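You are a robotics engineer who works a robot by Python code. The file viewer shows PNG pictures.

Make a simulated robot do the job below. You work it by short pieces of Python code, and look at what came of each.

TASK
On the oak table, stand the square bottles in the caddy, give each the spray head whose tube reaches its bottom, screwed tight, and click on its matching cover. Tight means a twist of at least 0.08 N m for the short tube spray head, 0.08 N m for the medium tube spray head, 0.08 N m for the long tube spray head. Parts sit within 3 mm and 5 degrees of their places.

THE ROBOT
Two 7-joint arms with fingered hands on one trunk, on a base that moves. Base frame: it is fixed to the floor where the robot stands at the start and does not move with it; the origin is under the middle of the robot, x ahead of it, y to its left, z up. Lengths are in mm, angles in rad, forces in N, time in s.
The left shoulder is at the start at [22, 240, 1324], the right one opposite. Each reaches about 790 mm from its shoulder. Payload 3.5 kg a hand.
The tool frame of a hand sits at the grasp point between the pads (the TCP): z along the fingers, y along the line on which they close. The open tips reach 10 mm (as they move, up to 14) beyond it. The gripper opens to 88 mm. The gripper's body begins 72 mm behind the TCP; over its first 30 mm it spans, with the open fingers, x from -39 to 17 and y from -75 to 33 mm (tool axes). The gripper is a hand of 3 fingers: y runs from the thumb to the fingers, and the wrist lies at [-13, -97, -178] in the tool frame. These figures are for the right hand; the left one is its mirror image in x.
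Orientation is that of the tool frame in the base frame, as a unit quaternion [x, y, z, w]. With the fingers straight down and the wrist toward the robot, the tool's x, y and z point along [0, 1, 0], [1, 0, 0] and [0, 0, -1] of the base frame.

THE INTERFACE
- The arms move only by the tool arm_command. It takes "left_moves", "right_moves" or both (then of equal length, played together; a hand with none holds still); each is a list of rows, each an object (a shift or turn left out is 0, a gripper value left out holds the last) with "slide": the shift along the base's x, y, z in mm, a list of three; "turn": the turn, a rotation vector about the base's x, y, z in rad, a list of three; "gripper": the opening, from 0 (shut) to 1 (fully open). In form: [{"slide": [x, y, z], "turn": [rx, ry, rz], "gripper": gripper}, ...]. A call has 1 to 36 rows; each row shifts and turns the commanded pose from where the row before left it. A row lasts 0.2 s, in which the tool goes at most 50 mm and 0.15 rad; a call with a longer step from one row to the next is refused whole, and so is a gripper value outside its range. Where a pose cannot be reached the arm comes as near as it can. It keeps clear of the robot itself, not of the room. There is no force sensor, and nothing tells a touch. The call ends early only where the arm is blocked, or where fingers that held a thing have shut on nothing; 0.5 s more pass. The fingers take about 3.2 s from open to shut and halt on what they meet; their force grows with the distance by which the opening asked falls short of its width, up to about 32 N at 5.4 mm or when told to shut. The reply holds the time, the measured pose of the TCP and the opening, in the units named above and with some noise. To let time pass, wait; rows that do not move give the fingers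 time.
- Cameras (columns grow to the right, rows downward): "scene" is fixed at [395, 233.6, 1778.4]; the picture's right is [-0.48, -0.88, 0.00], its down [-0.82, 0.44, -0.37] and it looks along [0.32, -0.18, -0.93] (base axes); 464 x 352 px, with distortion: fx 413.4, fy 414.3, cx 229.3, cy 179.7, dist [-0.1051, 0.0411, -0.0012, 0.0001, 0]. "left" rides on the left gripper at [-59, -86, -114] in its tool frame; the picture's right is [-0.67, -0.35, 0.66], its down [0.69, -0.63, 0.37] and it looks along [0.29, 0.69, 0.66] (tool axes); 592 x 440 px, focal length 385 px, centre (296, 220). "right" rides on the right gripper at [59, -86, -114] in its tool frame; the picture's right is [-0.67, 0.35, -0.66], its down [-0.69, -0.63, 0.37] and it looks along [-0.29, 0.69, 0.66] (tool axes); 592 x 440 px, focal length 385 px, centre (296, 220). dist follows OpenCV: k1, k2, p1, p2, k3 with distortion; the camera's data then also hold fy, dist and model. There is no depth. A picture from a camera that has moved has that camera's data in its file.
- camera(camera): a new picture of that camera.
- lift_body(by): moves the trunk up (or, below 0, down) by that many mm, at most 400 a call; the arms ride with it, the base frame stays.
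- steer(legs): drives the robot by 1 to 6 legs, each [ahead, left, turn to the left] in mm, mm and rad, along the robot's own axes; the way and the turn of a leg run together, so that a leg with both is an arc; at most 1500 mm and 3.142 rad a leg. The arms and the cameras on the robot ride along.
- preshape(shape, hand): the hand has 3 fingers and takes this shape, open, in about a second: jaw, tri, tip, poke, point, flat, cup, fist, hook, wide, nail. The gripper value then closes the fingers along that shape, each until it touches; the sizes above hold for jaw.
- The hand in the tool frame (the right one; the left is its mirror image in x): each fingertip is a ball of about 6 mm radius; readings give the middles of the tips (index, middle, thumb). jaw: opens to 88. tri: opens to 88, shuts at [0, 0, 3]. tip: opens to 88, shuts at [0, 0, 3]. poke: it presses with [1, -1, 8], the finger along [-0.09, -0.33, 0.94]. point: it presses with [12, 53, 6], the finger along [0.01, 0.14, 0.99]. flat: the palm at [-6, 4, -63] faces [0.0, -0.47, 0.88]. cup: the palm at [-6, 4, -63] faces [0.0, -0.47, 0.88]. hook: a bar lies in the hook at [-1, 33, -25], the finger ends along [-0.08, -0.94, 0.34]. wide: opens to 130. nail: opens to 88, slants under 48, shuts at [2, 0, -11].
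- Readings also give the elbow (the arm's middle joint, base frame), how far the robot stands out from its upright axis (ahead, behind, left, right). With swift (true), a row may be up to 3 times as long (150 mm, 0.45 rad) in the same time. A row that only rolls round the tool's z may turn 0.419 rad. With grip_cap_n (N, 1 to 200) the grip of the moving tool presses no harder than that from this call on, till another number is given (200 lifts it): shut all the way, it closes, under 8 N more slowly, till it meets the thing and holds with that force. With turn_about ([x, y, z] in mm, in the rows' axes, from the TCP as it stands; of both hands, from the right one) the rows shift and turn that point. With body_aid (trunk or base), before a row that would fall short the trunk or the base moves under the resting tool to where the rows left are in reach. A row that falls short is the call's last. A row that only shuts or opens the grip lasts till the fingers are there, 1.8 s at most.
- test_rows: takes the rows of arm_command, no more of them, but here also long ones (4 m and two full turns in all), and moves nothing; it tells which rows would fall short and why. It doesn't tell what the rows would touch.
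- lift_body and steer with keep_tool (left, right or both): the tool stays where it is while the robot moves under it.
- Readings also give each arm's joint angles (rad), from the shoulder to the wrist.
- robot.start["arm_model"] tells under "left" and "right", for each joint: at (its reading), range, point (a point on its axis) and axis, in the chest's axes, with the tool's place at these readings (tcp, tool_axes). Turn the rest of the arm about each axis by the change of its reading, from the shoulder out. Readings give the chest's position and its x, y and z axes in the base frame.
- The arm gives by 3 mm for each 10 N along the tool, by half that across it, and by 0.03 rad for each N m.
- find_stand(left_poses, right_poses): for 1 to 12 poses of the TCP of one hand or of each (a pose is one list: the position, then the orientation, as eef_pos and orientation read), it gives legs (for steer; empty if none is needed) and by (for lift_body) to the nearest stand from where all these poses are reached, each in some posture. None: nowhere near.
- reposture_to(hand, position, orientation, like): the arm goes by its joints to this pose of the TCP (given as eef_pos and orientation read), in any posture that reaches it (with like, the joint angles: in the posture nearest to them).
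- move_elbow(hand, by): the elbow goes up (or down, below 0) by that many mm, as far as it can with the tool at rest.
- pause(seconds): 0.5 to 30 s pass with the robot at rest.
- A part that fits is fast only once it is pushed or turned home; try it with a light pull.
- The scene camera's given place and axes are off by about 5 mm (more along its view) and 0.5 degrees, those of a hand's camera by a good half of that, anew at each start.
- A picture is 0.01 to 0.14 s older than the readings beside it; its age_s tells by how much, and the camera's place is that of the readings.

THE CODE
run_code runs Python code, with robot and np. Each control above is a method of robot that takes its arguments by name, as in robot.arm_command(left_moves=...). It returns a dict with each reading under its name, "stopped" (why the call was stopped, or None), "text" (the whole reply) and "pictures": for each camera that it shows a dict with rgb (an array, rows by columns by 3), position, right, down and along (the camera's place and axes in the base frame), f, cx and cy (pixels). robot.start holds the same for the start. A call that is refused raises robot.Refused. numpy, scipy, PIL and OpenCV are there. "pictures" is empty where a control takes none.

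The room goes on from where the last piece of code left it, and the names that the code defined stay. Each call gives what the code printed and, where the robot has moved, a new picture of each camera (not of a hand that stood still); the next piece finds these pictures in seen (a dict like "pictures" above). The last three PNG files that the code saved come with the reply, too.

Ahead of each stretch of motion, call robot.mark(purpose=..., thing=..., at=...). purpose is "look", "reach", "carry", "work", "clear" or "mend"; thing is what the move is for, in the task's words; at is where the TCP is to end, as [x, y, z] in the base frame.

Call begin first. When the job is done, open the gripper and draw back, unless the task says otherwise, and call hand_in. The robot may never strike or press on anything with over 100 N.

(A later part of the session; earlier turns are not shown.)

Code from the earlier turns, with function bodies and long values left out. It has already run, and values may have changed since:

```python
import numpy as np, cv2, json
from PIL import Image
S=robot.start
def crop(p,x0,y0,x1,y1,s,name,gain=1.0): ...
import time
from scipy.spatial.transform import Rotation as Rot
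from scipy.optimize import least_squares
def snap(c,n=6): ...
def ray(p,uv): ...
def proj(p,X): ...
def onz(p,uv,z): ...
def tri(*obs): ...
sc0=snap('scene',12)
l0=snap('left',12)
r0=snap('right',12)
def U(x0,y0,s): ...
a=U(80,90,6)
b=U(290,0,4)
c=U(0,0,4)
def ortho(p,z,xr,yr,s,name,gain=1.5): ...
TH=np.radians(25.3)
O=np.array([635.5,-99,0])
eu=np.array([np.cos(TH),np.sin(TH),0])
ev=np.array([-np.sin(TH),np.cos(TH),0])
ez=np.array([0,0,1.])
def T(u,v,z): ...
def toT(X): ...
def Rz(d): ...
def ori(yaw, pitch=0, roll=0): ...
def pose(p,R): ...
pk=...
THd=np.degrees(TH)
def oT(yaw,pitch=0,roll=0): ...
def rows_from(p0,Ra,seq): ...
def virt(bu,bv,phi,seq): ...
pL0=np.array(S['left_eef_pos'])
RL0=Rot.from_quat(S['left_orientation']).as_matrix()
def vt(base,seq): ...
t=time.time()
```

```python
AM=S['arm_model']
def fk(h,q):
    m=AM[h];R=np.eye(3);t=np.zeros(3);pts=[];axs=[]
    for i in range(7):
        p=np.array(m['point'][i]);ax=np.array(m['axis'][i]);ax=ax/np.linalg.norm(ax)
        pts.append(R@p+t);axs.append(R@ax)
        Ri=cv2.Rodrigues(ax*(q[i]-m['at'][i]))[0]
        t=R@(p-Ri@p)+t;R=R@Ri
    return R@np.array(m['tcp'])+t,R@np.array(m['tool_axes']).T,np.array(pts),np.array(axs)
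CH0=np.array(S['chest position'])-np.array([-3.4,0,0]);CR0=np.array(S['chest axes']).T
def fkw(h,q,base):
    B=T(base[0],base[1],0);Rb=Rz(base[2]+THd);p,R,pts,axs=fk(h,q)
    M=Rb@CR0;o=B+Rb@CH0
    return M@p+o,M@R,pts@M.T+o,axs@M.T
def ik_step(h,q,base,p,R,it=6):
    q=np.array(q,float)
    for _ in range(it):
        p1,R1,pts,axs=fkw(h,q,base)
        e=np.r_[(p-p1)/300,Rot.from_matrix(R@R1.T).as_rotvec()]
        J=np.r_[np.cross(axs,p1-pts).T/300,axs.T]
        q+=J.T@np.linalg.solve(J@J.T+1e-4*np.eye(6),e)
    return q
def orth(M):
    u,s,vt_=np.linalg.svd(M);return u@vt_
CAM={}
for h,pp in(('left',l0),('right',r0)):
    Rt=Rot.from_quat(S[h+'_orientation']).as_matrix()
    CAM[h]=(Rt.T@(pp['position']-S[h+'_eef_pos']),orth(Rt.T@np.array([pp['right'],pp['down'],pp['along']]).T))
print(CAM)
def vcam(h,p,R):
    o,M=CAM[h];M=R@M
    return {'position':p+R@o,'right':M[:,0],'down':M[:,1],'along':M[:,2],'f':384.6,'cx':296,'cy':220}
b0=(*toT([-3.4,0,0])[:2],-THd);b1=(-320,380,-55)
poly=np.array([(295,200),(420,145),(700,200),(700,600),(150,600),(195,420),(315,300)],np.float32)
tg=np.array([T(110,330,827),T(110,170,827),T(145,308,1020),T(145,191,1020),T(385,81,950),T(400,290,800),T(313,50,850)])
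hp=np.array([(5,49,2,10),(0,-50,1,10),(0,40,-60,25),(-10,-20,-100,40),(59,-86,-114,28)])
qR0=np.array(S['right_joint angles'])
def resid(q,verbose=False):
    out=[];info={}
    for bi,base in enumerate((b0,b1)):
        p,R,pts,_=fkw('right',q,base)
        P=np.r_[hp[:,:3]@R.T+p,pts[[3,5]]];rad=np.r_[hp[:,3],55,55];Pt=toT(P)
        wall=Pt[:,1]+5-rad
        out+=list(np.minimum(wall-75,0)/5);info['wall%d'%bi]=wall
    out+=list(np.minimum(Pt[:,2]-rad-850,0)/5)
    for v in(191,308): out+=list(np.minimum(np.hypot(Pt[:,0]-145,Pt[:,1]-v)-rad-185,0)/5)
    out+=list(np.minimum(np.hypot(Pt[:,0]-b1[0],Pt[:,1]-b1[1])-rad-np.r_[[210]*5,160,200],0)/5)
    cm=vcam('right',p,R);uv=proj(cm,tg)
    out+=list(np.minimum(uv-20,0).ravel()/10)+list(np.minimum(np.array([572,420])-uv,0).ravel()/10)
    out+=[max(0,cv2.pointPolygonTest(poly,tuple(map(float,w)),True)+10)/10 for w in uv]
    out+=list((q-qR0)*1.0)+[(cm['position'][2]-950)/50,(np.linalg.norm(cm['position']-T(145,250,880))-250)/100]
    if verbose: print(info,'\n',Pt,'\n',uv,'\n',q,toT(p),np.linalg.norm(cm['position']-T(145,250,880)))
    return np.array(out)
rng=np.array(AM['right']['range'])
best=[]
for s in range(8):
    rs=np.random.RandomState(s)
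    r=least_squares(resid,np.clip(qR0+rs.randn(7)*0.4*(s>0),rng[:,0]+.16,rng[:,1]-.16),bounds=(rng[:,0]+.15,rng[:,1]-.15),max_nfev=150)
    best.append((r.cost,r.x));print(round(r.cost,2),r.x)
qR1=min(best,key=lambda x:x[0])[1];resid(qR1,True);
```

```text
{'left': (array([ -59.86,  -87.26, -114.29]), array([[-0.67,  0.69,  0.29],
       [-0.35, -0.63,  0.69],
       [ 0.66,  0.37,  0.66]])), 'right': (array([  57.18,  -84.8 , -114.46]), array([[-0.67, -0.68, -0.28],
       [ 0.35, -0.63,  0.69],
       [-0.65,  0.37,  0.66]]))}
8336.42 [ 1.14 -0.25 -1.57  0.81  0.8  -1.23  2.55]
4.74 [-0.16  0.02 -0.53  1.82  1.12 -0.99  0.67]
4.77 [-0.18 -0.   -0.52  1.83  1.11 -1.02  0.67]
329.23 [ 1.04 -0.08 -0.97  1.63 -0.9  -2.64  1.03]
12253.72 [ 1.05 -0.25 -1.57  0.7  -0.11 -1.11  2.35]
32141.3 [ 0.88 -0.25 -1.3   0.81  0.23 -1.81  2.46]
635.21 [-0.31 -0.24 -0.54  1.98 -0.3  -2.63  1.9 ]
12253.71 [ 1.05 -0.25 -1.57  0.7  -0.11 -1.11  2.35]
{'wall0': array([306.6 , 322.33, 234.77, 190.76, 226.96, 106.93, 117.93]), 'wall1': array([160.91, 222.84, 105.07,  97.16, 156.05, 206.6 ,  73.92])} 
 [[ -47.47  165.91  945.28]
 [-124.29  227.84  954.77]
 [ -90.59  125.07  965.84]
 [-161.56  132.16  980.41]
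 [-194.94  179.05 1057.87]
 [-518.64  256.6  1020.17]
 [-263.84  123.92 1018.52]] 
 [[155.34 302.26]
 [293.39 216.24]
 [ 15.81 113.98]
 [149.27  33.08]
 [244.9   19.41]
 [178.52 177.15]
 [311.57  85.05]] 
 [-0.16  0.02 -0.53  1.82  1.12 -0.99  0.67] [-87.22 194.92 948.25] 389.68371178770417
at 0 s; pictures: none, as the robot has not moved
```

```python
for s in np.linspace(0,1,6):
    p,R,pts,_=fkw('right',qR0+(qR1-qR0)*s,b0)
    P=np.r_[hp[:,:3]@R.T+p,pts[[3,5]]];print(s,toT(P)[:,1]+5-np.r_[hp[:,3],55,55],p)
pR1,RR1,_,_=fkw('right',qR1,b0);RR1=orth(RR1)
print(pR1,RR1)
for uv in[(235,305),(207,326),(252,268),(200,350),(290,350)]: print(toT(onz(sc0,uv,0)))
print('leg',toT(onz(r0,(55,312),0)),'red',toT(onz(r0,(25,295),0)),toT(onz(r0,(0,295),0)))
pR0=np.array(S['right_eef_pos']);RR0=Rot.from_quat(S['right_orientation']).as_matrix()
print(robot.test_rows(right_moves=rows_from(pR0,RR0,[(pR1,RR1)]))['text'])
```

```text
0.0 [ 87.02 124.83  71.38  73.02 175.62  99.52  88.46] [ 392.35  -93.98 1048.94]
0.2 [150.29 172.95 120.13 104.1  196.22  99.48  91.66] [ 376.7   -40.13 1011.49]
0.4 [209.83 221.63 165.15 134.13 212.34 100.25  96.06] [351.29   7.54 984.1 ]
0.6000000000000001 [258.71 265.56 201.27 159.92 222.93 101.78 101.83] [323.2   45.63 966.98]
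0.8 [291.81 300.17 224.93 179.16 227.67 104.03 109.09] [298.78  71.75 956.98]
1.0 [306.6  322.33 234.77 190.76 226.96 106.93 117.93] [281.73  84.52 948.25]
[281.73  84.52 948.25] [[ 0.03  0.96 -0.28]
 [ 0.41  0.25  0.88]
 [ 0.91 -0.14 -0.39]]
[ -9.05 272.91   0.  ]
[ 34.06 409.33   0.  ]
[ 22.86 104.83   0.  ]
[  0.18 501.     0.  ]
[-294.25  286.57    0.  ]
leg [13.34 31.43  0.  ] red [ 39.96 108.64   0.  ] [ 27.57 157.77   0.  ]
every row is in reach
right fingertips at the last pose, as now bent (base frame): [[327.0, 100.0, 948.0], [328.0, 95.0, 934.0], [233.0, 72.0, 957.0]]
at 0 s; pictures: scene
```

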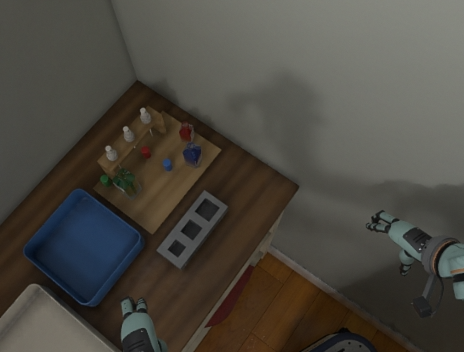

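```python
robot.mark(purpose='reach',thing='square bottles (right hand drawn in from the wall before driving up to the oak table)',at=[float(x) for x in pR1])
r=robot.reposture_to(hand='right',position=[float(x) for x in pR1],orientation=[float(x) for x in Rot.from_matrix(RR1).as_quat()],like=[float(x) for x in qR1])
print(r['text']);last=r
```

```text
time: 2.6
left_eef_pos: [456.7, 328.4, 1149.4]
left_orientation: [0.707, 0.707, -0.001, 0.0]
left_gripper_width: 87.4
left_shape: jaw
left_fingertips: [[-3.8, 49.7, 1.6], [9.0, 50.0, 3.3], [-0.6, -49.2, 1.2]]
left_joint angles: [0.468, 1.065, -0.166, 2.066, 1.487, -1.848, 1.223]
left_elbow: [144.8, 490.1, 1207.1]
right_eef_pos: [281.8, 85.5, 948.4]
right_orientation: [0.541, 0.633, 0.291, -0.472]
right_gripper_width: 87.9
right_shape: jaw
right_fingertips: [[5.0, 49.0, 2.5], [-8.8, 49.7, 2.9], [0.2, -49.5, 1.3]]
right_joint angles: [-0.098, 0.141, -0.628, 1.841, 1.087, -0.869, 0.771]
right_elbow: [1.3, -264.9, 1020.8]
trunk travel left (down, up): [-395.0, 59.0]
robot x, y, heading: [-3.4, -0.1, -0.0]
stands out: [520.0, 250.0, 570.0, 328.0]
chest position: [-26.2, 2.5, 1320.7]
chest axes: [[0.9999, 0.0, -0.0115], [0.0, 1.0, -0.0011], [0.0115, 0.0011, 0.9999]]
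at 3 s; pictures: scene, right
```

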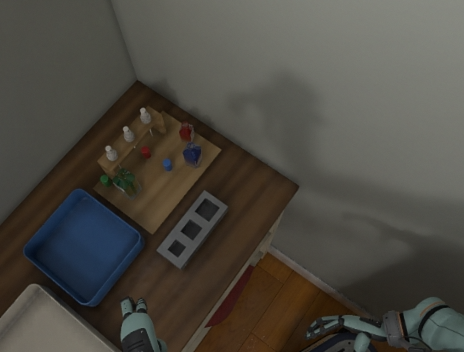

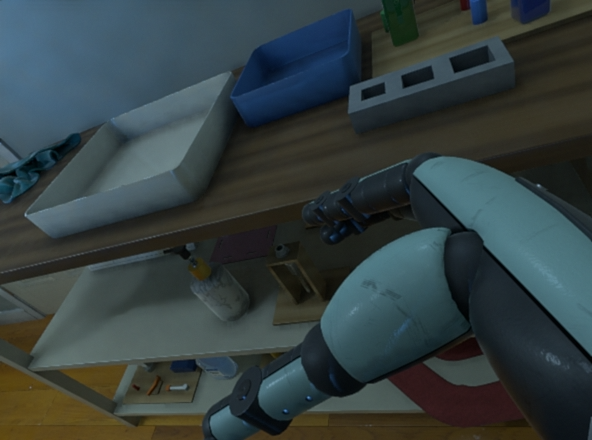

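```python
sc0['st']=l0['st']=r0['st']=S
r1=snap('right',8);r1['st']=last
crop(r1,0,220,592,440,2.5,'a.png',2.5)
crop(r1,320,0,592,150,5,'b.png',2.2)
for z in(0,50,100,150):
    print(z,[toT(onz(r1,uv,z))[:2] for uv in[(440,420),(480,427),(510,425),(400,385),(120,413),(400,413)]],[toT(onz(sc0,uv,z))[:2] for uv in[(229,315),(220,324),(240,295)]])
```

```text
0 [array([ 29.59, 379.93]), array([ 13.31, 292.16]), array([ 17.3 , 227.91]), array([119.39, 472.22]), array([  64.24, 1470.89]), array([ 47.53, 476.66])] [array([-12.79, 320.33]), array([ -4.21, 371.26]), array([ -1.92, 227.33])]
50 [array([ 12.81, 373.76]), array([ -2.7 , 290.14]), array([  1.1 , 228.93]), array([ 98.37, 461.7 ]), array([  45.83, 1413.22]), array([ 29.91, 465.93])] [array([-14.55, 322.66]), array([ -6.21, 372.16]), array([ -3.98, 232.28])]
100 [array([ -3.97, 367.6 ]), array([-18.71, 288.12]), array([-15.1 , 229.95]), array([ 77.35, 451.18]), array([  27.41, 1355.54]), array([ 12.28, 455.2 ])] [array([-16.31, 325.  ]), array([ -8.21, 373.07]), array([ -6.05, 237.24])]
150 [array([-20.75, 361.44]), array([-34.72, 286.11]), array([-31.29, 230.96]), array([ 56.33, 440.66]), array([   9.  , 1297.86]), array([ -5.35, 444.48])] [array([-18.06, 327.34]), array([-10.21, 373.98]), array([ -8.11, 242.19])]
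at 3 s; pictures: a.png, b.png
```

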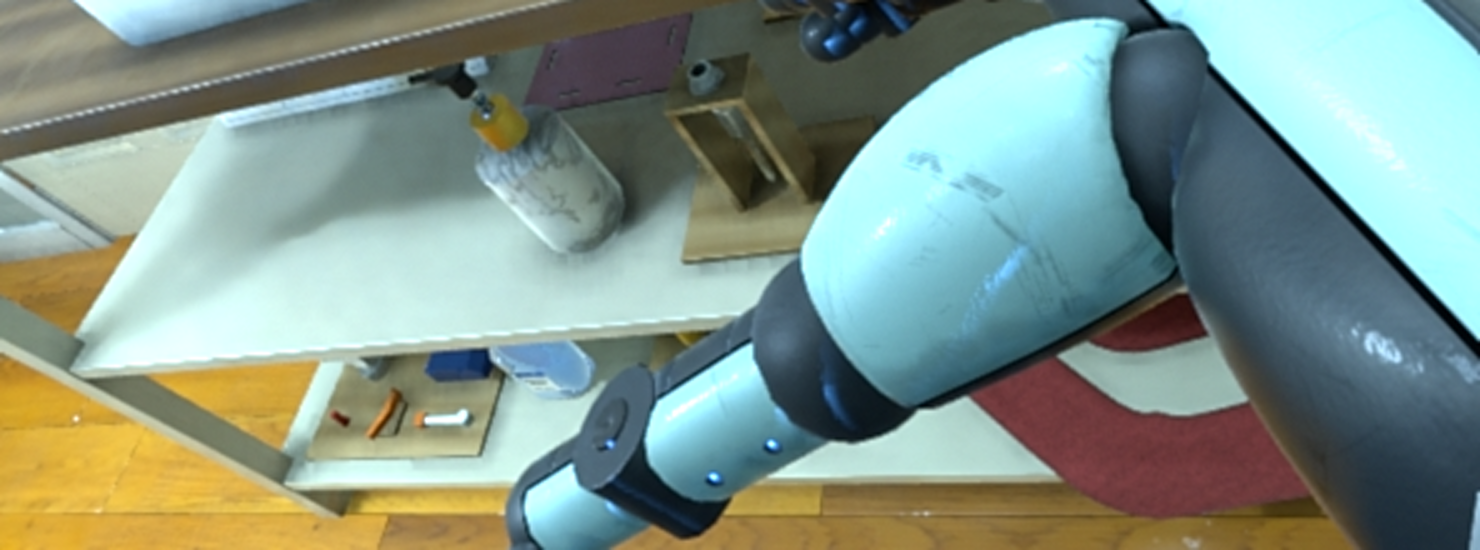

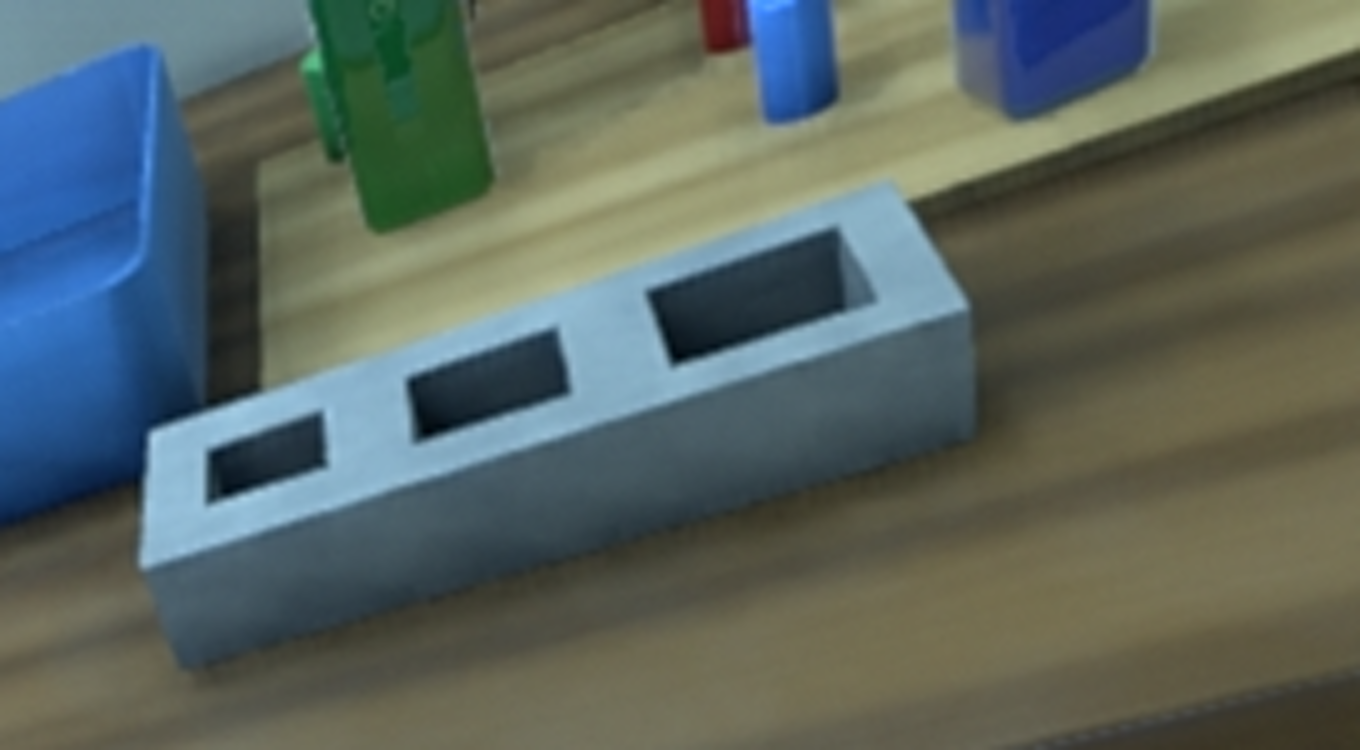

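```python
b1=(-328,380,-55)
d=T(b1[0],b1[1],0)-np.array([-3.4,0,0]);th=np.radians(b1[2]+THd)
w=Rz(-np.degrees(th)/2)@d/(np.sin(th/2)/(th/2))
pe,_,_,_=fkw('left',last['left_joint angles'],b1)
robot.mark(purpose='reach',thing='square bottles on the oak table',at=[float(x) for x in pe])
r=robot.steer(legs=[[float(w[0]),float(w[1]),float(th)]]);last=r
print(r['text'])
```

```text
time: 5.1
left_eef_pos: [739.0, 160.9, 1148.0]
left_orientation: [0.865, 0.501, -0.003, 0.0]
left_gripper_width: 87.4
left_shape: jaw
left_fingertips: [[-3.8, 49.7, 1.6], [9.0, 50.0, 3.3], [-0.6, -49.2, 1.2]]
left_joint angles: [0.469, 1.066, -0.166, 2.068, 1.487, -1.848, 1.225]
left_elbow: [549.1, 457.1, 1207.7]
right_eef_pos: [467.5, 36.6, 949.3]
right_orientation: [0.686, 0.472, 0.401, -0.381]
right_gripper_width: 87.9
right_shape: jaw
right_fingertips: [[5.0, 49.0, 2.5], [-8.8, 49.7, 2.9], [0.2, -49.5, 1.3]]
right_joint angles: [-0.098, 0.145, -0.628, 1.841, 1.091, -0.867, 0.77]
right_elbow: [50.0, -130.4, 1019.7]
trunk travel left (down, up): [-395.0, 59.0]
robot x, y, heading: [181.8, 102.5, -0.519]
stands out: [521.0, 264.0, 570.0, 328.0]
chest position: [160.3, 117.5, 1321.4]
chest axes: [[0.8671, -0.498, -0.0123], [0.498, 0.8672, -0.0018], [0.0115, -0.0046, 0.9999]]
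at 5 s; pictures: scene, right, left
```

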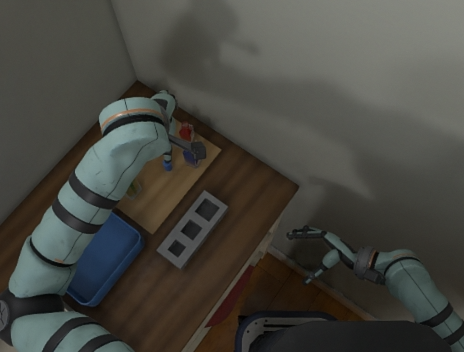

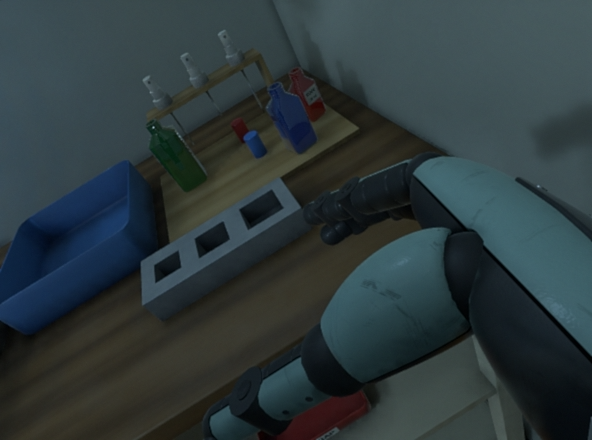

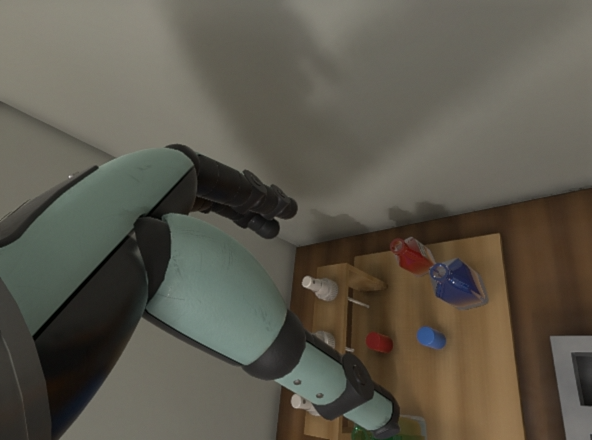

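```python
r2=snap('right',12);r2['st']=last;l2=snap('left',12);l2['st']=last
def crop(p,x0,y0,x1,y1,s,name,gain=1.0,gam=1.0,lines=(),dots=()):
    im=np.clip(p['rgb'][y0:y1,x0:x1].astype(np.float32)*gain,0,255)
    im=cv2.resize(im,None,fx=s,fy=s,interpolation=cv2.INTER_CUBIC)
    im=np.ascontiguousarray((255*(np.clip(im,0,255)/255)**gam).astype(np.uint8))
    f=lambda X:((proj(p,X)-[x0,y0]+.5)*s-.5)
    for L in lines:
        cv2.polylines(im,[np.round(f(L)*16).astype(np.int32)],False,(255,255,0),1,cv2.LINE_AA,4)
    for D in dots:
        for q in f(D): cv2.circle(im,tuple(int(v) for v in np.round(q*16)),40,(255,0,255),-1,cv2.LINE_AA,4)
    if name: Image.fromarray(im).save(name)
    return im
crop(r2,130,20,370,200,6,'a.png',2.2,0.8)
crop(r2,130,165,330,325,6,'b.png',2.2,0.8)
crop(l2,290,220,592,440,5,'c.png',1.6,0.9)
```

```text
at 5 s; pictures: a.png, b.png, c.png
```

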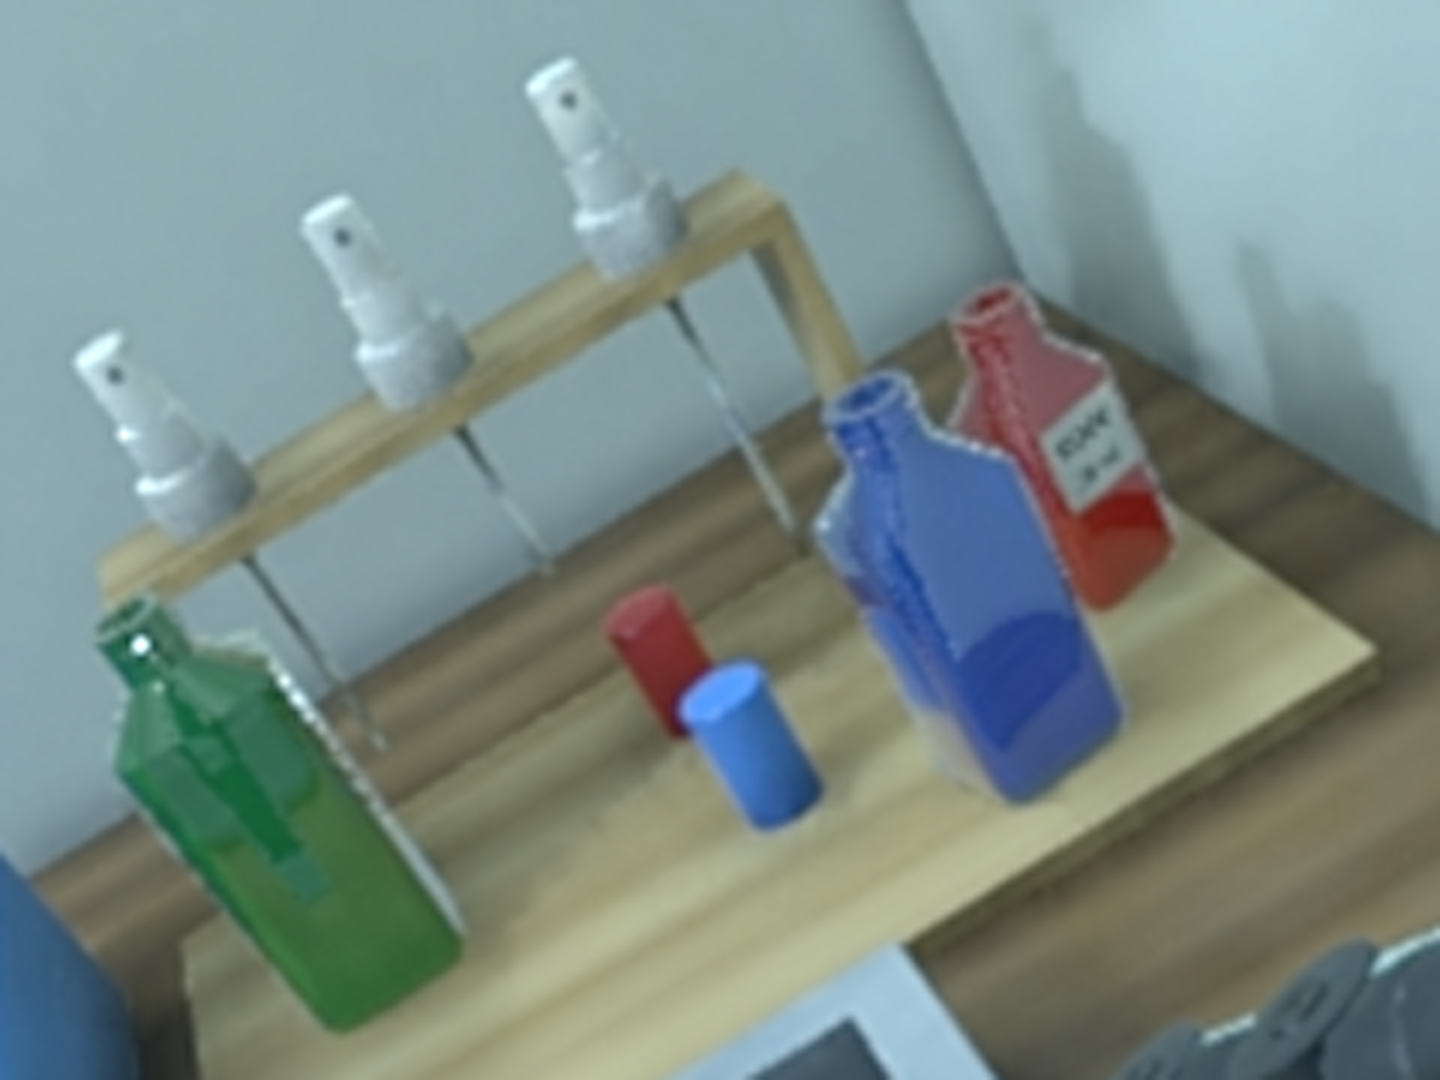

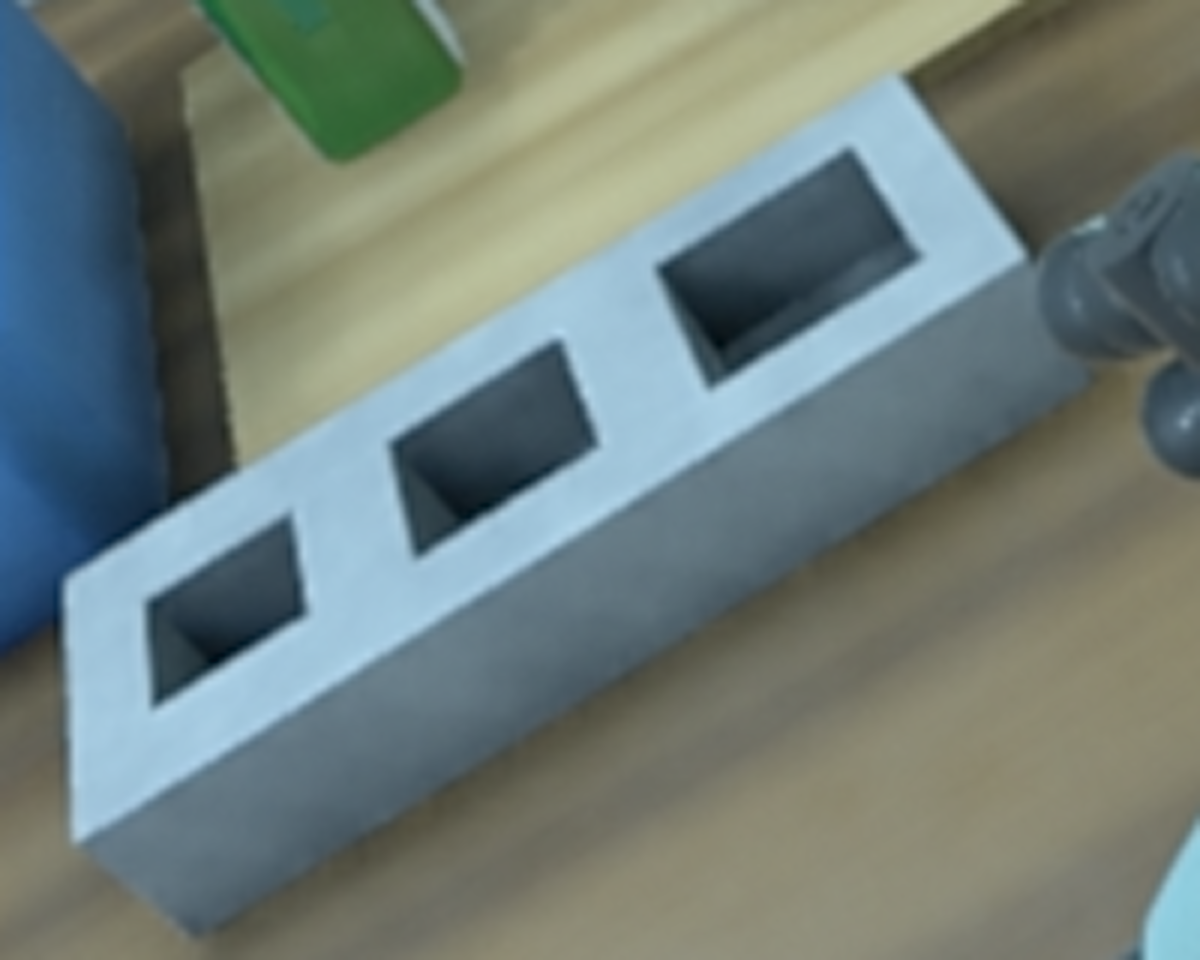

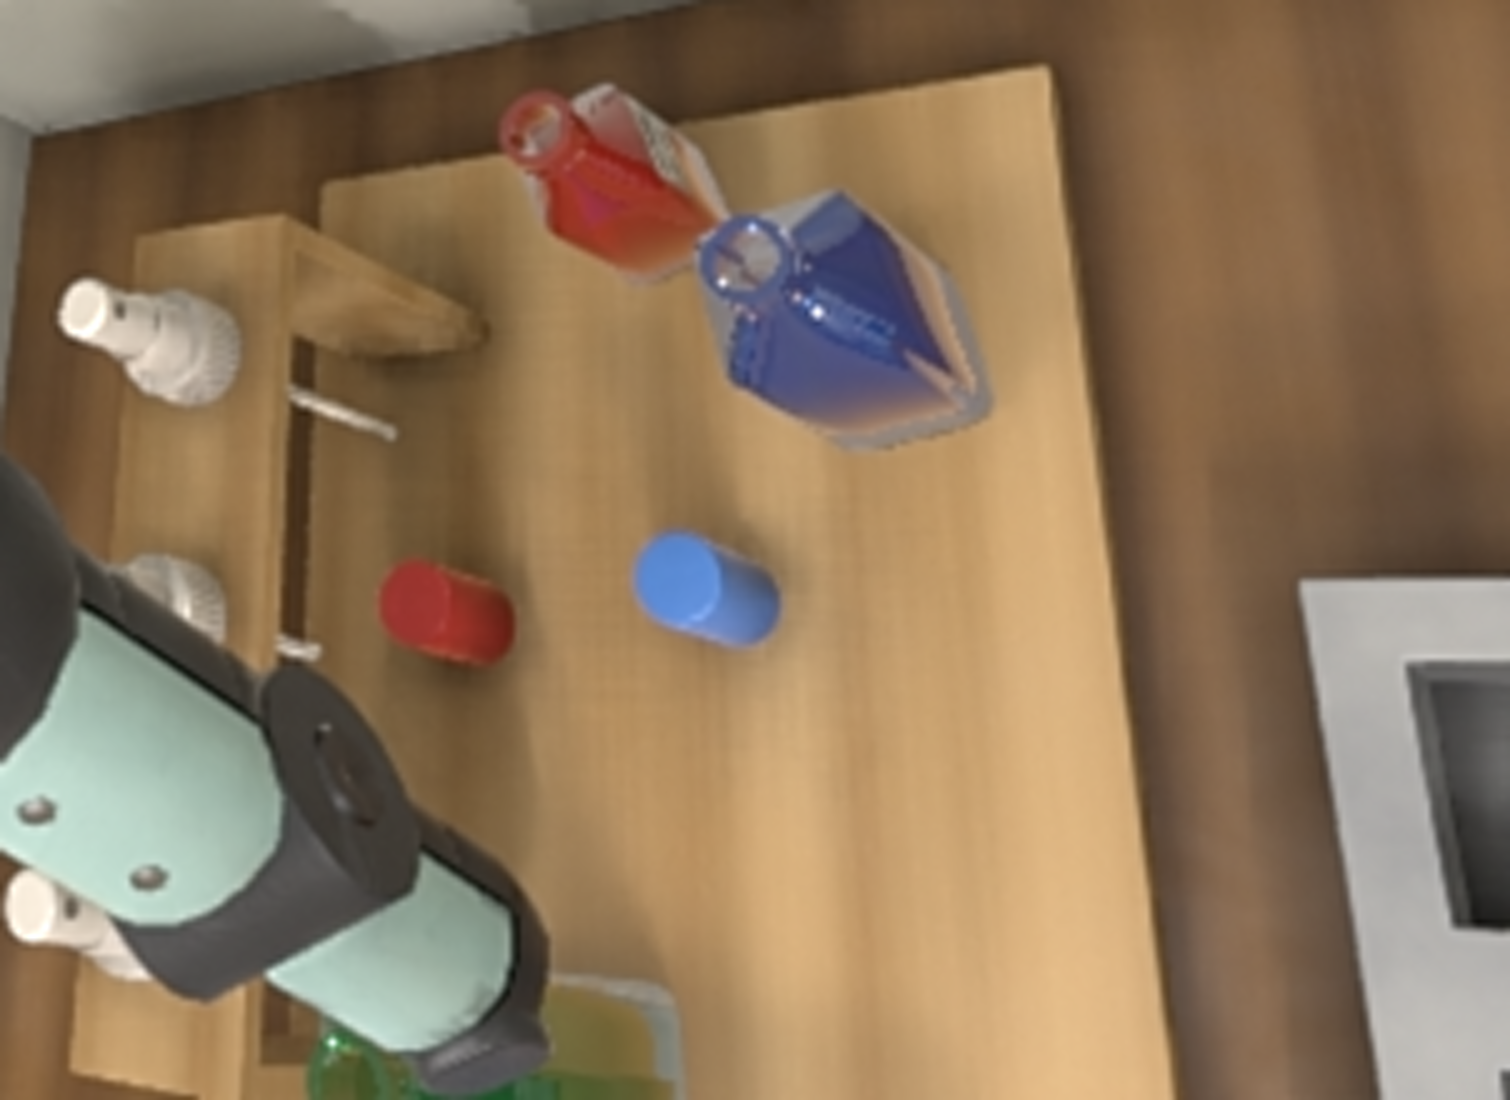

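```python
V={'sc0':(sc0,'scene'),'l0':(l0,'left'),'r0':(r0,'right'),'r1':(r1,'right'),'r2':(r2,'right'),'l2':(l2,'left')}
OBS=[]
def add(v,f,d):
    for k,q in d.items(): OBS.append((v,k,f(*q)))
def quad(n,qs): return {n+s:q for s,q in zip(('FL','NL','NR','FR'),qs) if q is not None}
add('sc0',a,{k.replace(' ',''):v[0] for k,v in pts.items() if 'neck' not in k})
add('l0',b,{k.replace(' ',''):v[1] for k,v in pts.items()})
for k,v in pk.items(): add('l0',b,quad(k,v))
add('l0',b,{'t2':(301,351),'t3':(406,269),'cadNLb':(825,959),'cadNRb':(1096,412)})
add('sc0',a,{**quad('S',[(527,956),(588,1002),(636,944),(578,897)]),**quad('M',[(604,848),(676,900),(734,830),(662,776)]),**quad('L',[(691,726),(774,788),(837,710),(755,648)]),'matFR':(497,124),'rackFR':(407,94),'t3':(435,277),'t2':(329,346)})
add('r0',c,{'cadNR':(563,217),'cadFR':(620,68),'matNR':(929,264),'LNL':(365,50),'LNR':(527,152),'LFR':(562,64),'cadNRb':(522,282)})
add('r1',U(320,0,5),{**quad('cad',[(148,431),(139,571),(970,305),(890,181)]),**quad('S',[(207,451),(207,504),(328,465),(324,412)]),**quad('M',[(406,380),(416,443),(570,392),(557,328)]),**quad('L',[(646,291),(672,366),(878,299),(838,226)]),'matFL':(258,161),'cadNLb':(184,672),'cadNRb':(975,436)})
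add('r2',U(130,165,6),{**quad('cad',[(64,580),(75,846),(1029,257),(897,72)]),**quad('S',[(145,600),(152,710),(307,614),(291,516)]),**quad('M',[(388,442),(416,557),(599,443),(561,337)]),**quad('L',[(657,267),(710,388),(922,256),(852,146)]),'matFL':(182,72),'cadNLb':(198,940),'cadNRb':(1092,378)})
add('r2',U(130,20,6),{'matNR':(1377,651),'h1':(98,349),'h2':(326,211),'h3':(552,75),'t1':(383,749),'t2':(551,572),'t3':(803,549),'greenneck':(129,616),'blueneck':(866,394),'redneck':(990,304),'redcov':(640,607),'bluecov':(724,692),'rackFL':(100,553),'rackFR':(738,168),'rackNR':(784,202)})
add('l2',U(290,220,5),{'matNR':(1049,65),'matFR':(323,184),'cadFR':(1299,579),'LFR':(1407,662),'LFL':(1456,926),'h3':(84,308),'h1':(30,908),'t3':(395,436),'t2':(319,653),'redcov':(416,601),'bluecov':(678,577),'redneck':(535,128),'blueneck':(745,258),'rackFR':(137,237),'rackNR':(283,213),'rackFL':(71,1072)})
MNT={k:np.zeros(6) for k in('scene','left','right')}
def cal(p,d):
    M=np.array([p['right'],p['down'],p['along']]).T;q=dict(p)
    q['position']=p['position']+M@d[:3];M=M@cv2.Rodrigues(np.array(d[3:])/1000)[0]
    q['right'],q['down'],q['along']=M.T;return q
LEVEL=[[n+s for n in('cad','S','M','L') for s in('FL','NL','NR','FR')],['matFL','matNL','matNR','matFR'],['h1','h2','h3'],['rackFL','rackFR','rackNR'],['redcov','bluecov','greencov']]
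def BA(sp=0.4,sr=1.5):
    names=sorted({k for _,k,_ in OBS});vs=list(V);cs=list(MNT)
    X0=np.array([tri(*[(V[v][0],q) for v,k,q in OBS if k==n])[0] for n in names])
    by={v:([names.index(k) for vv,k,q in OBS if vv==v],np.array([q for vv,k,q in OBS if vv==v])) for v in vs}
    def un(x): return dict(zip(cs,x[:18].reshape(3,6))),dict(zip(vs,x[18:18+6*len(vs)].reshape(-1,6))),x[18+6*len(vs):].reshape(-1,3)
    def f(x):
        m,e,X=un(x);o=[]
        for v in vs: o.append(((proj(cal(V[v][0],m[V[v][1]]+e[v]),X[by[v][0]])-by[v][1])/0.3).ravel())
        for v in vs: o.append(e[v]/np.r_[[sp]*3,[sr]*3])
        for k in cs: o.append(m[k]/(np.r_[4,4,7,[7]*3] if k=='scene' else np.r_[[2.5]*3,[4]*3]))
        for g in LEVEL:
            z=X[[names.index(n) for n in g],2];o.append((z-z.mean())/0.2)
        return np.concatenate(o)
    r=least_squares(f,np.r_[np.zeros(18+6*len(vs)),X0.ravel()],loss='soft_l1')
    m,e,X=un(r.x);rr=r.fun[:2*len(OBS)].reshape(-1,2)*0.3
    print('rms',rr.std(),'max',abs(rr).max())
    sd=np.sqrt(np.diag(np.linalg.inv(r.jac.T@r.jac)));print('mount sd',sd[6:18])
    return m,e,dict(zip(names,X))
MNT,EV,PT=BA()
print(MNT);print(EV)
for k,v in PT.items(): print(k,toT(v))
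CV={v:cal(V[v][0],MNT[V[v][1]]+EV[v]) for v in V}
```

```text
Traceback (most recent call last):
  File "code14", line 7, in <module>
    add('sc0',a,{k.replace(' ',''):v[0] for k,v in pts.items() if 'neck' not in k})
                                                   ^^^^^^^^^
AttributeError: 'numpy.ndarray' object has no attribute 'items'. Did you mean: 'item'?
at 5 s; pictures: none, as the robot has not moved
```

```python
pts0={'cad FL':((459,962),(575,858)),'cad NL':((606,1075),(793,925)),'cad NR':((889,701),(1074,356)),'cad FR':((749,600),(829,351)),
'mat NL':((435,867),(544,791)),'mat NR':((850,357),(893,90)),'mat FL':((78,592),(160,683)),
'red cov':((390,357),(371,340)),'blue cov':((521,432),(513,329)),'green cov':((146,529),(186,587)),
'h1':((169,350),(88,334)),'h2':((274,232),(163,191)),'h3':((377,120),(236,48)),
'green neck':((258,490),(211,463)),'blue neck':((661,331),(613,91)),'red neck':((630,205),(551,35)),
'rack FL':((104,430),(88,468)),'rack NR':((487,145),(377,54))}
OBS=[]
add('sc0',U(80,90,6),{k.replace(' ',''):v[0] for k,v in pts0.items() if 'neck' not in k})
add('l0',U(290,0,4),{k.replace(' ',''):v[1] for k,v in pts0.items()})
for k,v in pk.items(): add('l0',U(290,0,4),quad(k,v))
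add('l0',U(290,0,4),{'t2':(301,351),'t3':(406,269),'cadNLb':(825,959),'cadNRb':(1096,412)})
add('sc0',U(80,90,6),{**quad('S',[(527,956),(588,1002),(636,944),(578,897)]),**quad('M',[(604,848),(676,900),(734,830),(662,776)]),**quad('L',[(691,726),(774,788),(837,710),(755,648)]),'matFR':(497,124),'rackFR':(407,94),'t3':(435,277),'t2':(329,346)})
add('r0',U(0,0,4),{'cadNR':(563,217),'cadFR':(620,68),'matNR':(929,264),'LNL':(365,50),'LNR':(527,152),'LFR':(562,64),'cadNRb':(522,282)})
add('r1',U(320,0,5),{**quad('cad',[(148,431),(139,571),(970,305),(890,181)]),**quad('S',[(207,451),(207,504),(328,465),(324,412)]),**quad('M',[(406,380),(416,443),(570,392),(557,328)]),**quad('L',[(646,291),(672,366),(878,299),(838,226)]),'matFL':(258,161),'cadNLb':(184,672),'cadNRb':(975,436)})
add('r2',U(130,165,6),{**quad('cad',[(64,580),(75,846),(1029,257),(897,72)]),**quad('S',[(145,600),(152,710),(307,614),(291,516)]),**quad('M',[(388,442),(416,557),(599,443),(561,337)]),**quad('L',[(657,267),(710,388),(922,256),(852,146)]),'matFL':(182,72),'cadNLb':(198,940),'cadNRb':(1092,378)})
add('r2',U(130,20,6),{'matNR':(1377,651),'h1':(98,349),'h2':(326,211),'h3':(552,75),'t1':(383,749),'t2':(551,572),'t3':(803,549),'greenneck':(129,616),'blueneck':(866,394),'redneck':(990,304),'redcov':(640,607),'bluecov':(724,692),'rackFL':(100,553),'rackFR':(738,168),'rackNR':(784,202)})
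add('l2',U(290,220,5),{'matNR':(1049,65),'matFR':(323,184),'cadFR':(1299,579),'LFR':(1407,662),'LFL':(1456,926),'h3':(84,308),'h1':(30,908),'t3':(395,436),'t2':(319,653),'redcov':(416,601),'bluecov':(678,577),'redneck':(535,128),'blueneck':(745,258),'rackFR':(137,237),'rackNR':(283,213),'rackFL':(71,1072)})
MNT={k:np.zeros(6) for k in('scene','left','right')}
def cal(p,d):
    M=np.array([p['right'],p['down'],p['along']]).T;q=dict(p)
    q['position']=p['position']+M@d[:3];M=M@cv2.Rodrigues(np.array(d[3:])/1000)[0]
    q['right'],q['down'],q['along']=M.T;return q
LEVEL=[[n+s for n in('cad','S','M','L') for s in('FL','NL','NR','FR')],['matFL','matNL','matNR','matFR'],['h1','h2','h3'],['rackFL','rackFR','rackNR'],['redcov','bluecov','greencov']]
def BA(sp=0.4,sr=1.5):
    names=sorted({k for _,k,_ in OBS});vs=list(V);cs=list(MNT)
    X0=np.array([tri(*[(V[v][0],q) for v,k,q in OBS if k==n])[0] for n in names])
    by={v:([names.index(k) for vv,k,q in OBS if vv==v],np.array([q for vv,k,q in OBS if vv==v])) for v in vs}
    def un(x): return dict(zip(cs,x[:18].reshape(3,6))),dict(zip(vs,x[18:18+6*len(vs)].reshape(-1,6))),x[18+6*len(vs):].reshape(-1,3)
    def f(x):
        m,e,X=un(x);o=[]
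        for v in vs: o.append(((proj(cal(V[v][0],m[V[v][1]]+e[v]),X[by[v][0]])-by[v][1])/0.3).ravel())
        for v in vs: o.append(e[v]/np.r_[[sp]*3,[sr]*3])
        for k in cs: o.append(m[k]/(np.r_[4,4,7,[7]*3] if k=='scene' else np.r_[[2.5]*3,[4]*3]))
        for g in LEVEL:
            z=X[[names.index(n) for n in g],2];o.append((z-z.mean())/0.2)
        return np.concatenate(o)
    r=least_squares(f,np.r_[np.zeros(18+6*len(vs)),X0.ravel()],loss='soft_l1')
    m,e,X=un(r.x);rr=r.fun[:2*len(OBS)].reshape(-1,2)*0.3
    print('rms',rr.std(),'max',abs(rr).max())
    sd=np.sqrt(np.diag(np.linalg.inv(r.jac.T@r.jac)));print('mount sd',sd[6:18])
    return m,e,dict(zip(names,X))
MNT,EV,PT=BA()
print(MNT);print(EV)
for k,v in PT.items(): print(k,toT(v))
CV={v:cal(V[v][0],MNT[V[v][1]]+EV[v]) for v in V}
```

```text
rms 0.25542860175066123 max 1.0246142175237338
code15:41: RuntimeWarning: invalid value encountered in sqrt
  sd=np.sqrt(np.diag(np.linalg.inv(r.jac.T@r.jac)));print('mount sd',sd[6:18])
mount sd [1.82 1.26 1.39 2.42 2.44 2.22 1.09 1.3  1.21 2.05 2.09 1.91]
{'scene': array([ 0.87, -0.36,  9.46, -3.7 ,  2.9 ,  8.65]), 'left': array([ 0.39,  0.93, -0.76,  3.65,  0.73,  1.72]), 'right': array([-2.24, -2.55,  0.19,  0.51,  2.73, -1.94])}
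{'sc0': array([ 0.01, -0.  ,  0.02, -0.15,  0.12,  0.25]), 'l0': array([-0.06,  0.01, -0.23,  0.46,  0.1 , -0.9 ]), 'r0': array([-0.02, -0.03, -0.01,  0.76, -0.19, -0.26]), 'r1': array([ 0.04,  0.07,  0.05, -0.52,  1.06,  1.03]), 'r2': array([-0.07, -0.08, -0.03, -0.12, -0.37, -1.01]), 'l2': array([ 0.07,  0.01,  0.2 , -0.06,  0.01,  1.32])}
LFL [161.64 214.4  833.25]
LFR [161.31 171.92 833.25]
LNL [119.88 214.81 833.35]
LNR [119.92 172.16 833.37]
MFL [159.19 272.38 833.13]
MFR [158.58 235.56 833.22]
MNL [123.29 272.27 833.26]
MNR [123.01 236.17 833.32]
SFL [157.02 323.87 833.18]
SFR [155.85 293.35 833.16]
SNL [126.4  324.12 833.25]
SNR [126.31 293.52 833.25]
bluecov [291.58 156.6  842.71]
blueneck [250.49 104.72 898.29]
cadFL [176.96 340.2  833.33]
cadFR [175.75 157.46 833.13]
cadNL [105.57 340.69 833.13]
cadNLb [107.58 339.98 800.56]
cadNR [105.   157.98 833.18]
cadNRb [104.74 158.41 803.59]
greencov [389.25 279.42 842.7 ]
greenneck [328.97 259.31 912.74]
h1 [375.83 235.44 952.82]
h2 [375.62 175.49 952.82]
h3 [375.47 116.12 952.85]
matFL [410.7  313.31 810.54]
matFR [409.47  36.66 810.5 ]
matNL [213.   315.15 810.47]
matNR [211.92  37.99 810.47]
rackFL [397.82 266.12 909.74]
rackFR [397.54  84.29 909.7 ]
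rackNR [354.59  84.54 909.63]
redcov [357.54 161.37 842.76]
redneck [304.01  62.04 882.2 ]
t1 [-247.94  174.01 1078.93]
t2 [375.99 175.43 856.1 ]
t3 [373.41 117.21 827.85]
at 5 s; pictures: none, as the robot has not moved
```

```python
OBS=[o for o in OBS if o[1]!='t1']
def orthoT(p,z,ur,vr,s,gain=1.5,gam=0.85,lines=()):
    us=ur[1]-(np.arange(int((ur[1]-ur[0])*s))+.5)/s;vs=vr[1]-(np.arange(int((vr[1]-vr[0])*s))+.5)/s
    A,B=np.meshgrid(us,vs,indexing='ij')
    X=O+A.reshape(-1,1)*eu+B.reshape(-1,1)*ev+z*ez
    uv=proj(p,X).reshape(*A.shape,2).astype(np.float32)
    im=cv2.remap(p['rgb'].astype(np.float32),uv[...,0],uv[...,1],cv2.INTER_CUBIC)
    im=np.ascontiguousarray((255*(np.clip(im*gain,0,255)/255)**gam).astype(np.uint8))
    for L in lines:
        t=toT(np.array(L));q=np.stack([(vr[1]-t[:,1])*s-.5,(ur[1]-t[:,0])*s-.5],-1)
        cv2.polylines(im,[np.round(q*16).astype(np.int32)],False,(255,255,0),1,cv2.LINE_AA,4)
    return im
def sq(u,v,z,w,yaw,r=0):
    P=[]
    for k in range(4):
        for t in (np.linspace(0,90,5) if r else [0]):
            q=Rz(yaw+90*k)@np.array([w/2-r+r*np.cos(np.radians(t)),w/2-r+r*np.sin(np.radians(t)),0]);P.append(T(u+q[0],v+q[1],z))
    return np.array(P+P[:1])
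def circ(u,v,z,r): return np.array([T(u+r*np.cos(t),v+r*np.sin(t),z) for t in np.linspace(0,2*np.pi,41)])
rowsim=[]
for n in('blueneck','redneck','greenneck'):
    u,v,_=toT(PT[n])
    rowsim.append(np.hstack([orthoT(CV[k],810.5,(u-35,u+35),(v-35,v+35),5,g,lines=[circ(u,v,810,1)])[:349,:349] for k,g in(('l0',1.5),('l2',1.5),('r2',2.5),('sc0',1.8))]))
Image.fromarray(np.vstack(rowsim)).save('a.png')
```

```text
at 5 s; pictures: a.png
```

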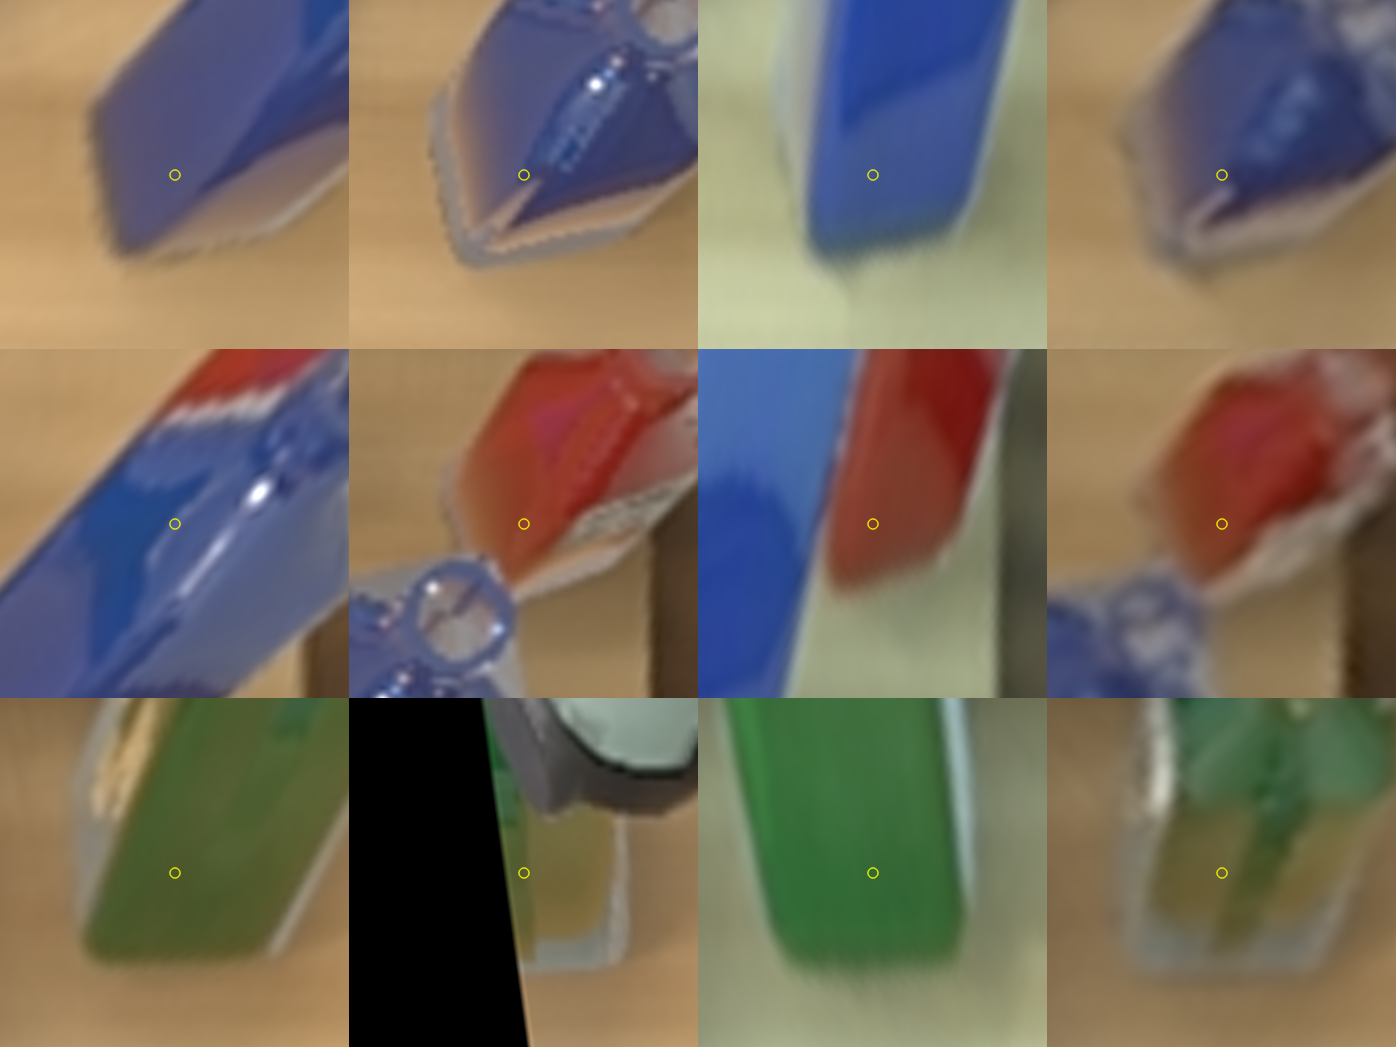

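```python
for v,(p,h) in V.items():
    if h=='scene':continue
    Rt=Rot.from_quat(p['st'][h+'_orientation']).as_matrix()
    print(v,Rt.T@(p['position']-p['st'][h+'_eef_pos']),Rot.from_matrix(CAM[h][1].T@Rt.T@np.array([p['right'],p['down'],p['along']]).T).as_rotvec()*1000)
BOT={'blue':dict(u=250.5,v=104.6,w=33.5,yaw=13,h=88),'red':dict(u=304,v=62,w=27.5,yaw=25,h=72),'green':dict(u=329,v=259,w=39.5,yaw=1,h=102)}
def botl(B,z0=810.5): return [sq(B['u'],B['v'],z0,B['w'],B['yaw'],4),sq(B['u'],B['v'],z0+B['h']-22,B['w'],B['yaw'],4),circ(B['u'],B['v'],z0+B['h'],8.5)]
L=sum([botl(B) for B in BOT.values()],[])
crop(CV['r2'],130,20,370,200,6,'a.png',2.2,0.8,lines=L)
crop(CV['l2'],370,225,510,325,9,'b.png',1.6,0.9,lines=L)
print(toT(onz(CV['l2'],(296,246.5),803)),toT(onz(CV['l2'],(591,187),803)))
o,d=ray(CV['r2'],U(130,20,6)(383,749));print(toT(o+d*(375.8-toT(o)[0])/(d@eu)))
```

```text
l0 [ -59.86  -87.26 -114.29] [-0. -0. -0.]
r0 [  57.18  -84.8  -114.46] [-0.  0.  0.]
r1 [  59.06  -85.31 -115.48] [-0.72  3.36 -4.31]
r2 [  56.94  -85.71 -113.74] [ 2.21  1.79 -1.76]
l2 [ -59.33  -86.44 -115.03] [-0.97 -0.34 -1.53]
[535.89  -3.26 803.  ] [120.26   0.88 803.  ]
[375.8  235.1  840.18]
at 5 s; pictures: a.png, b.png
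```

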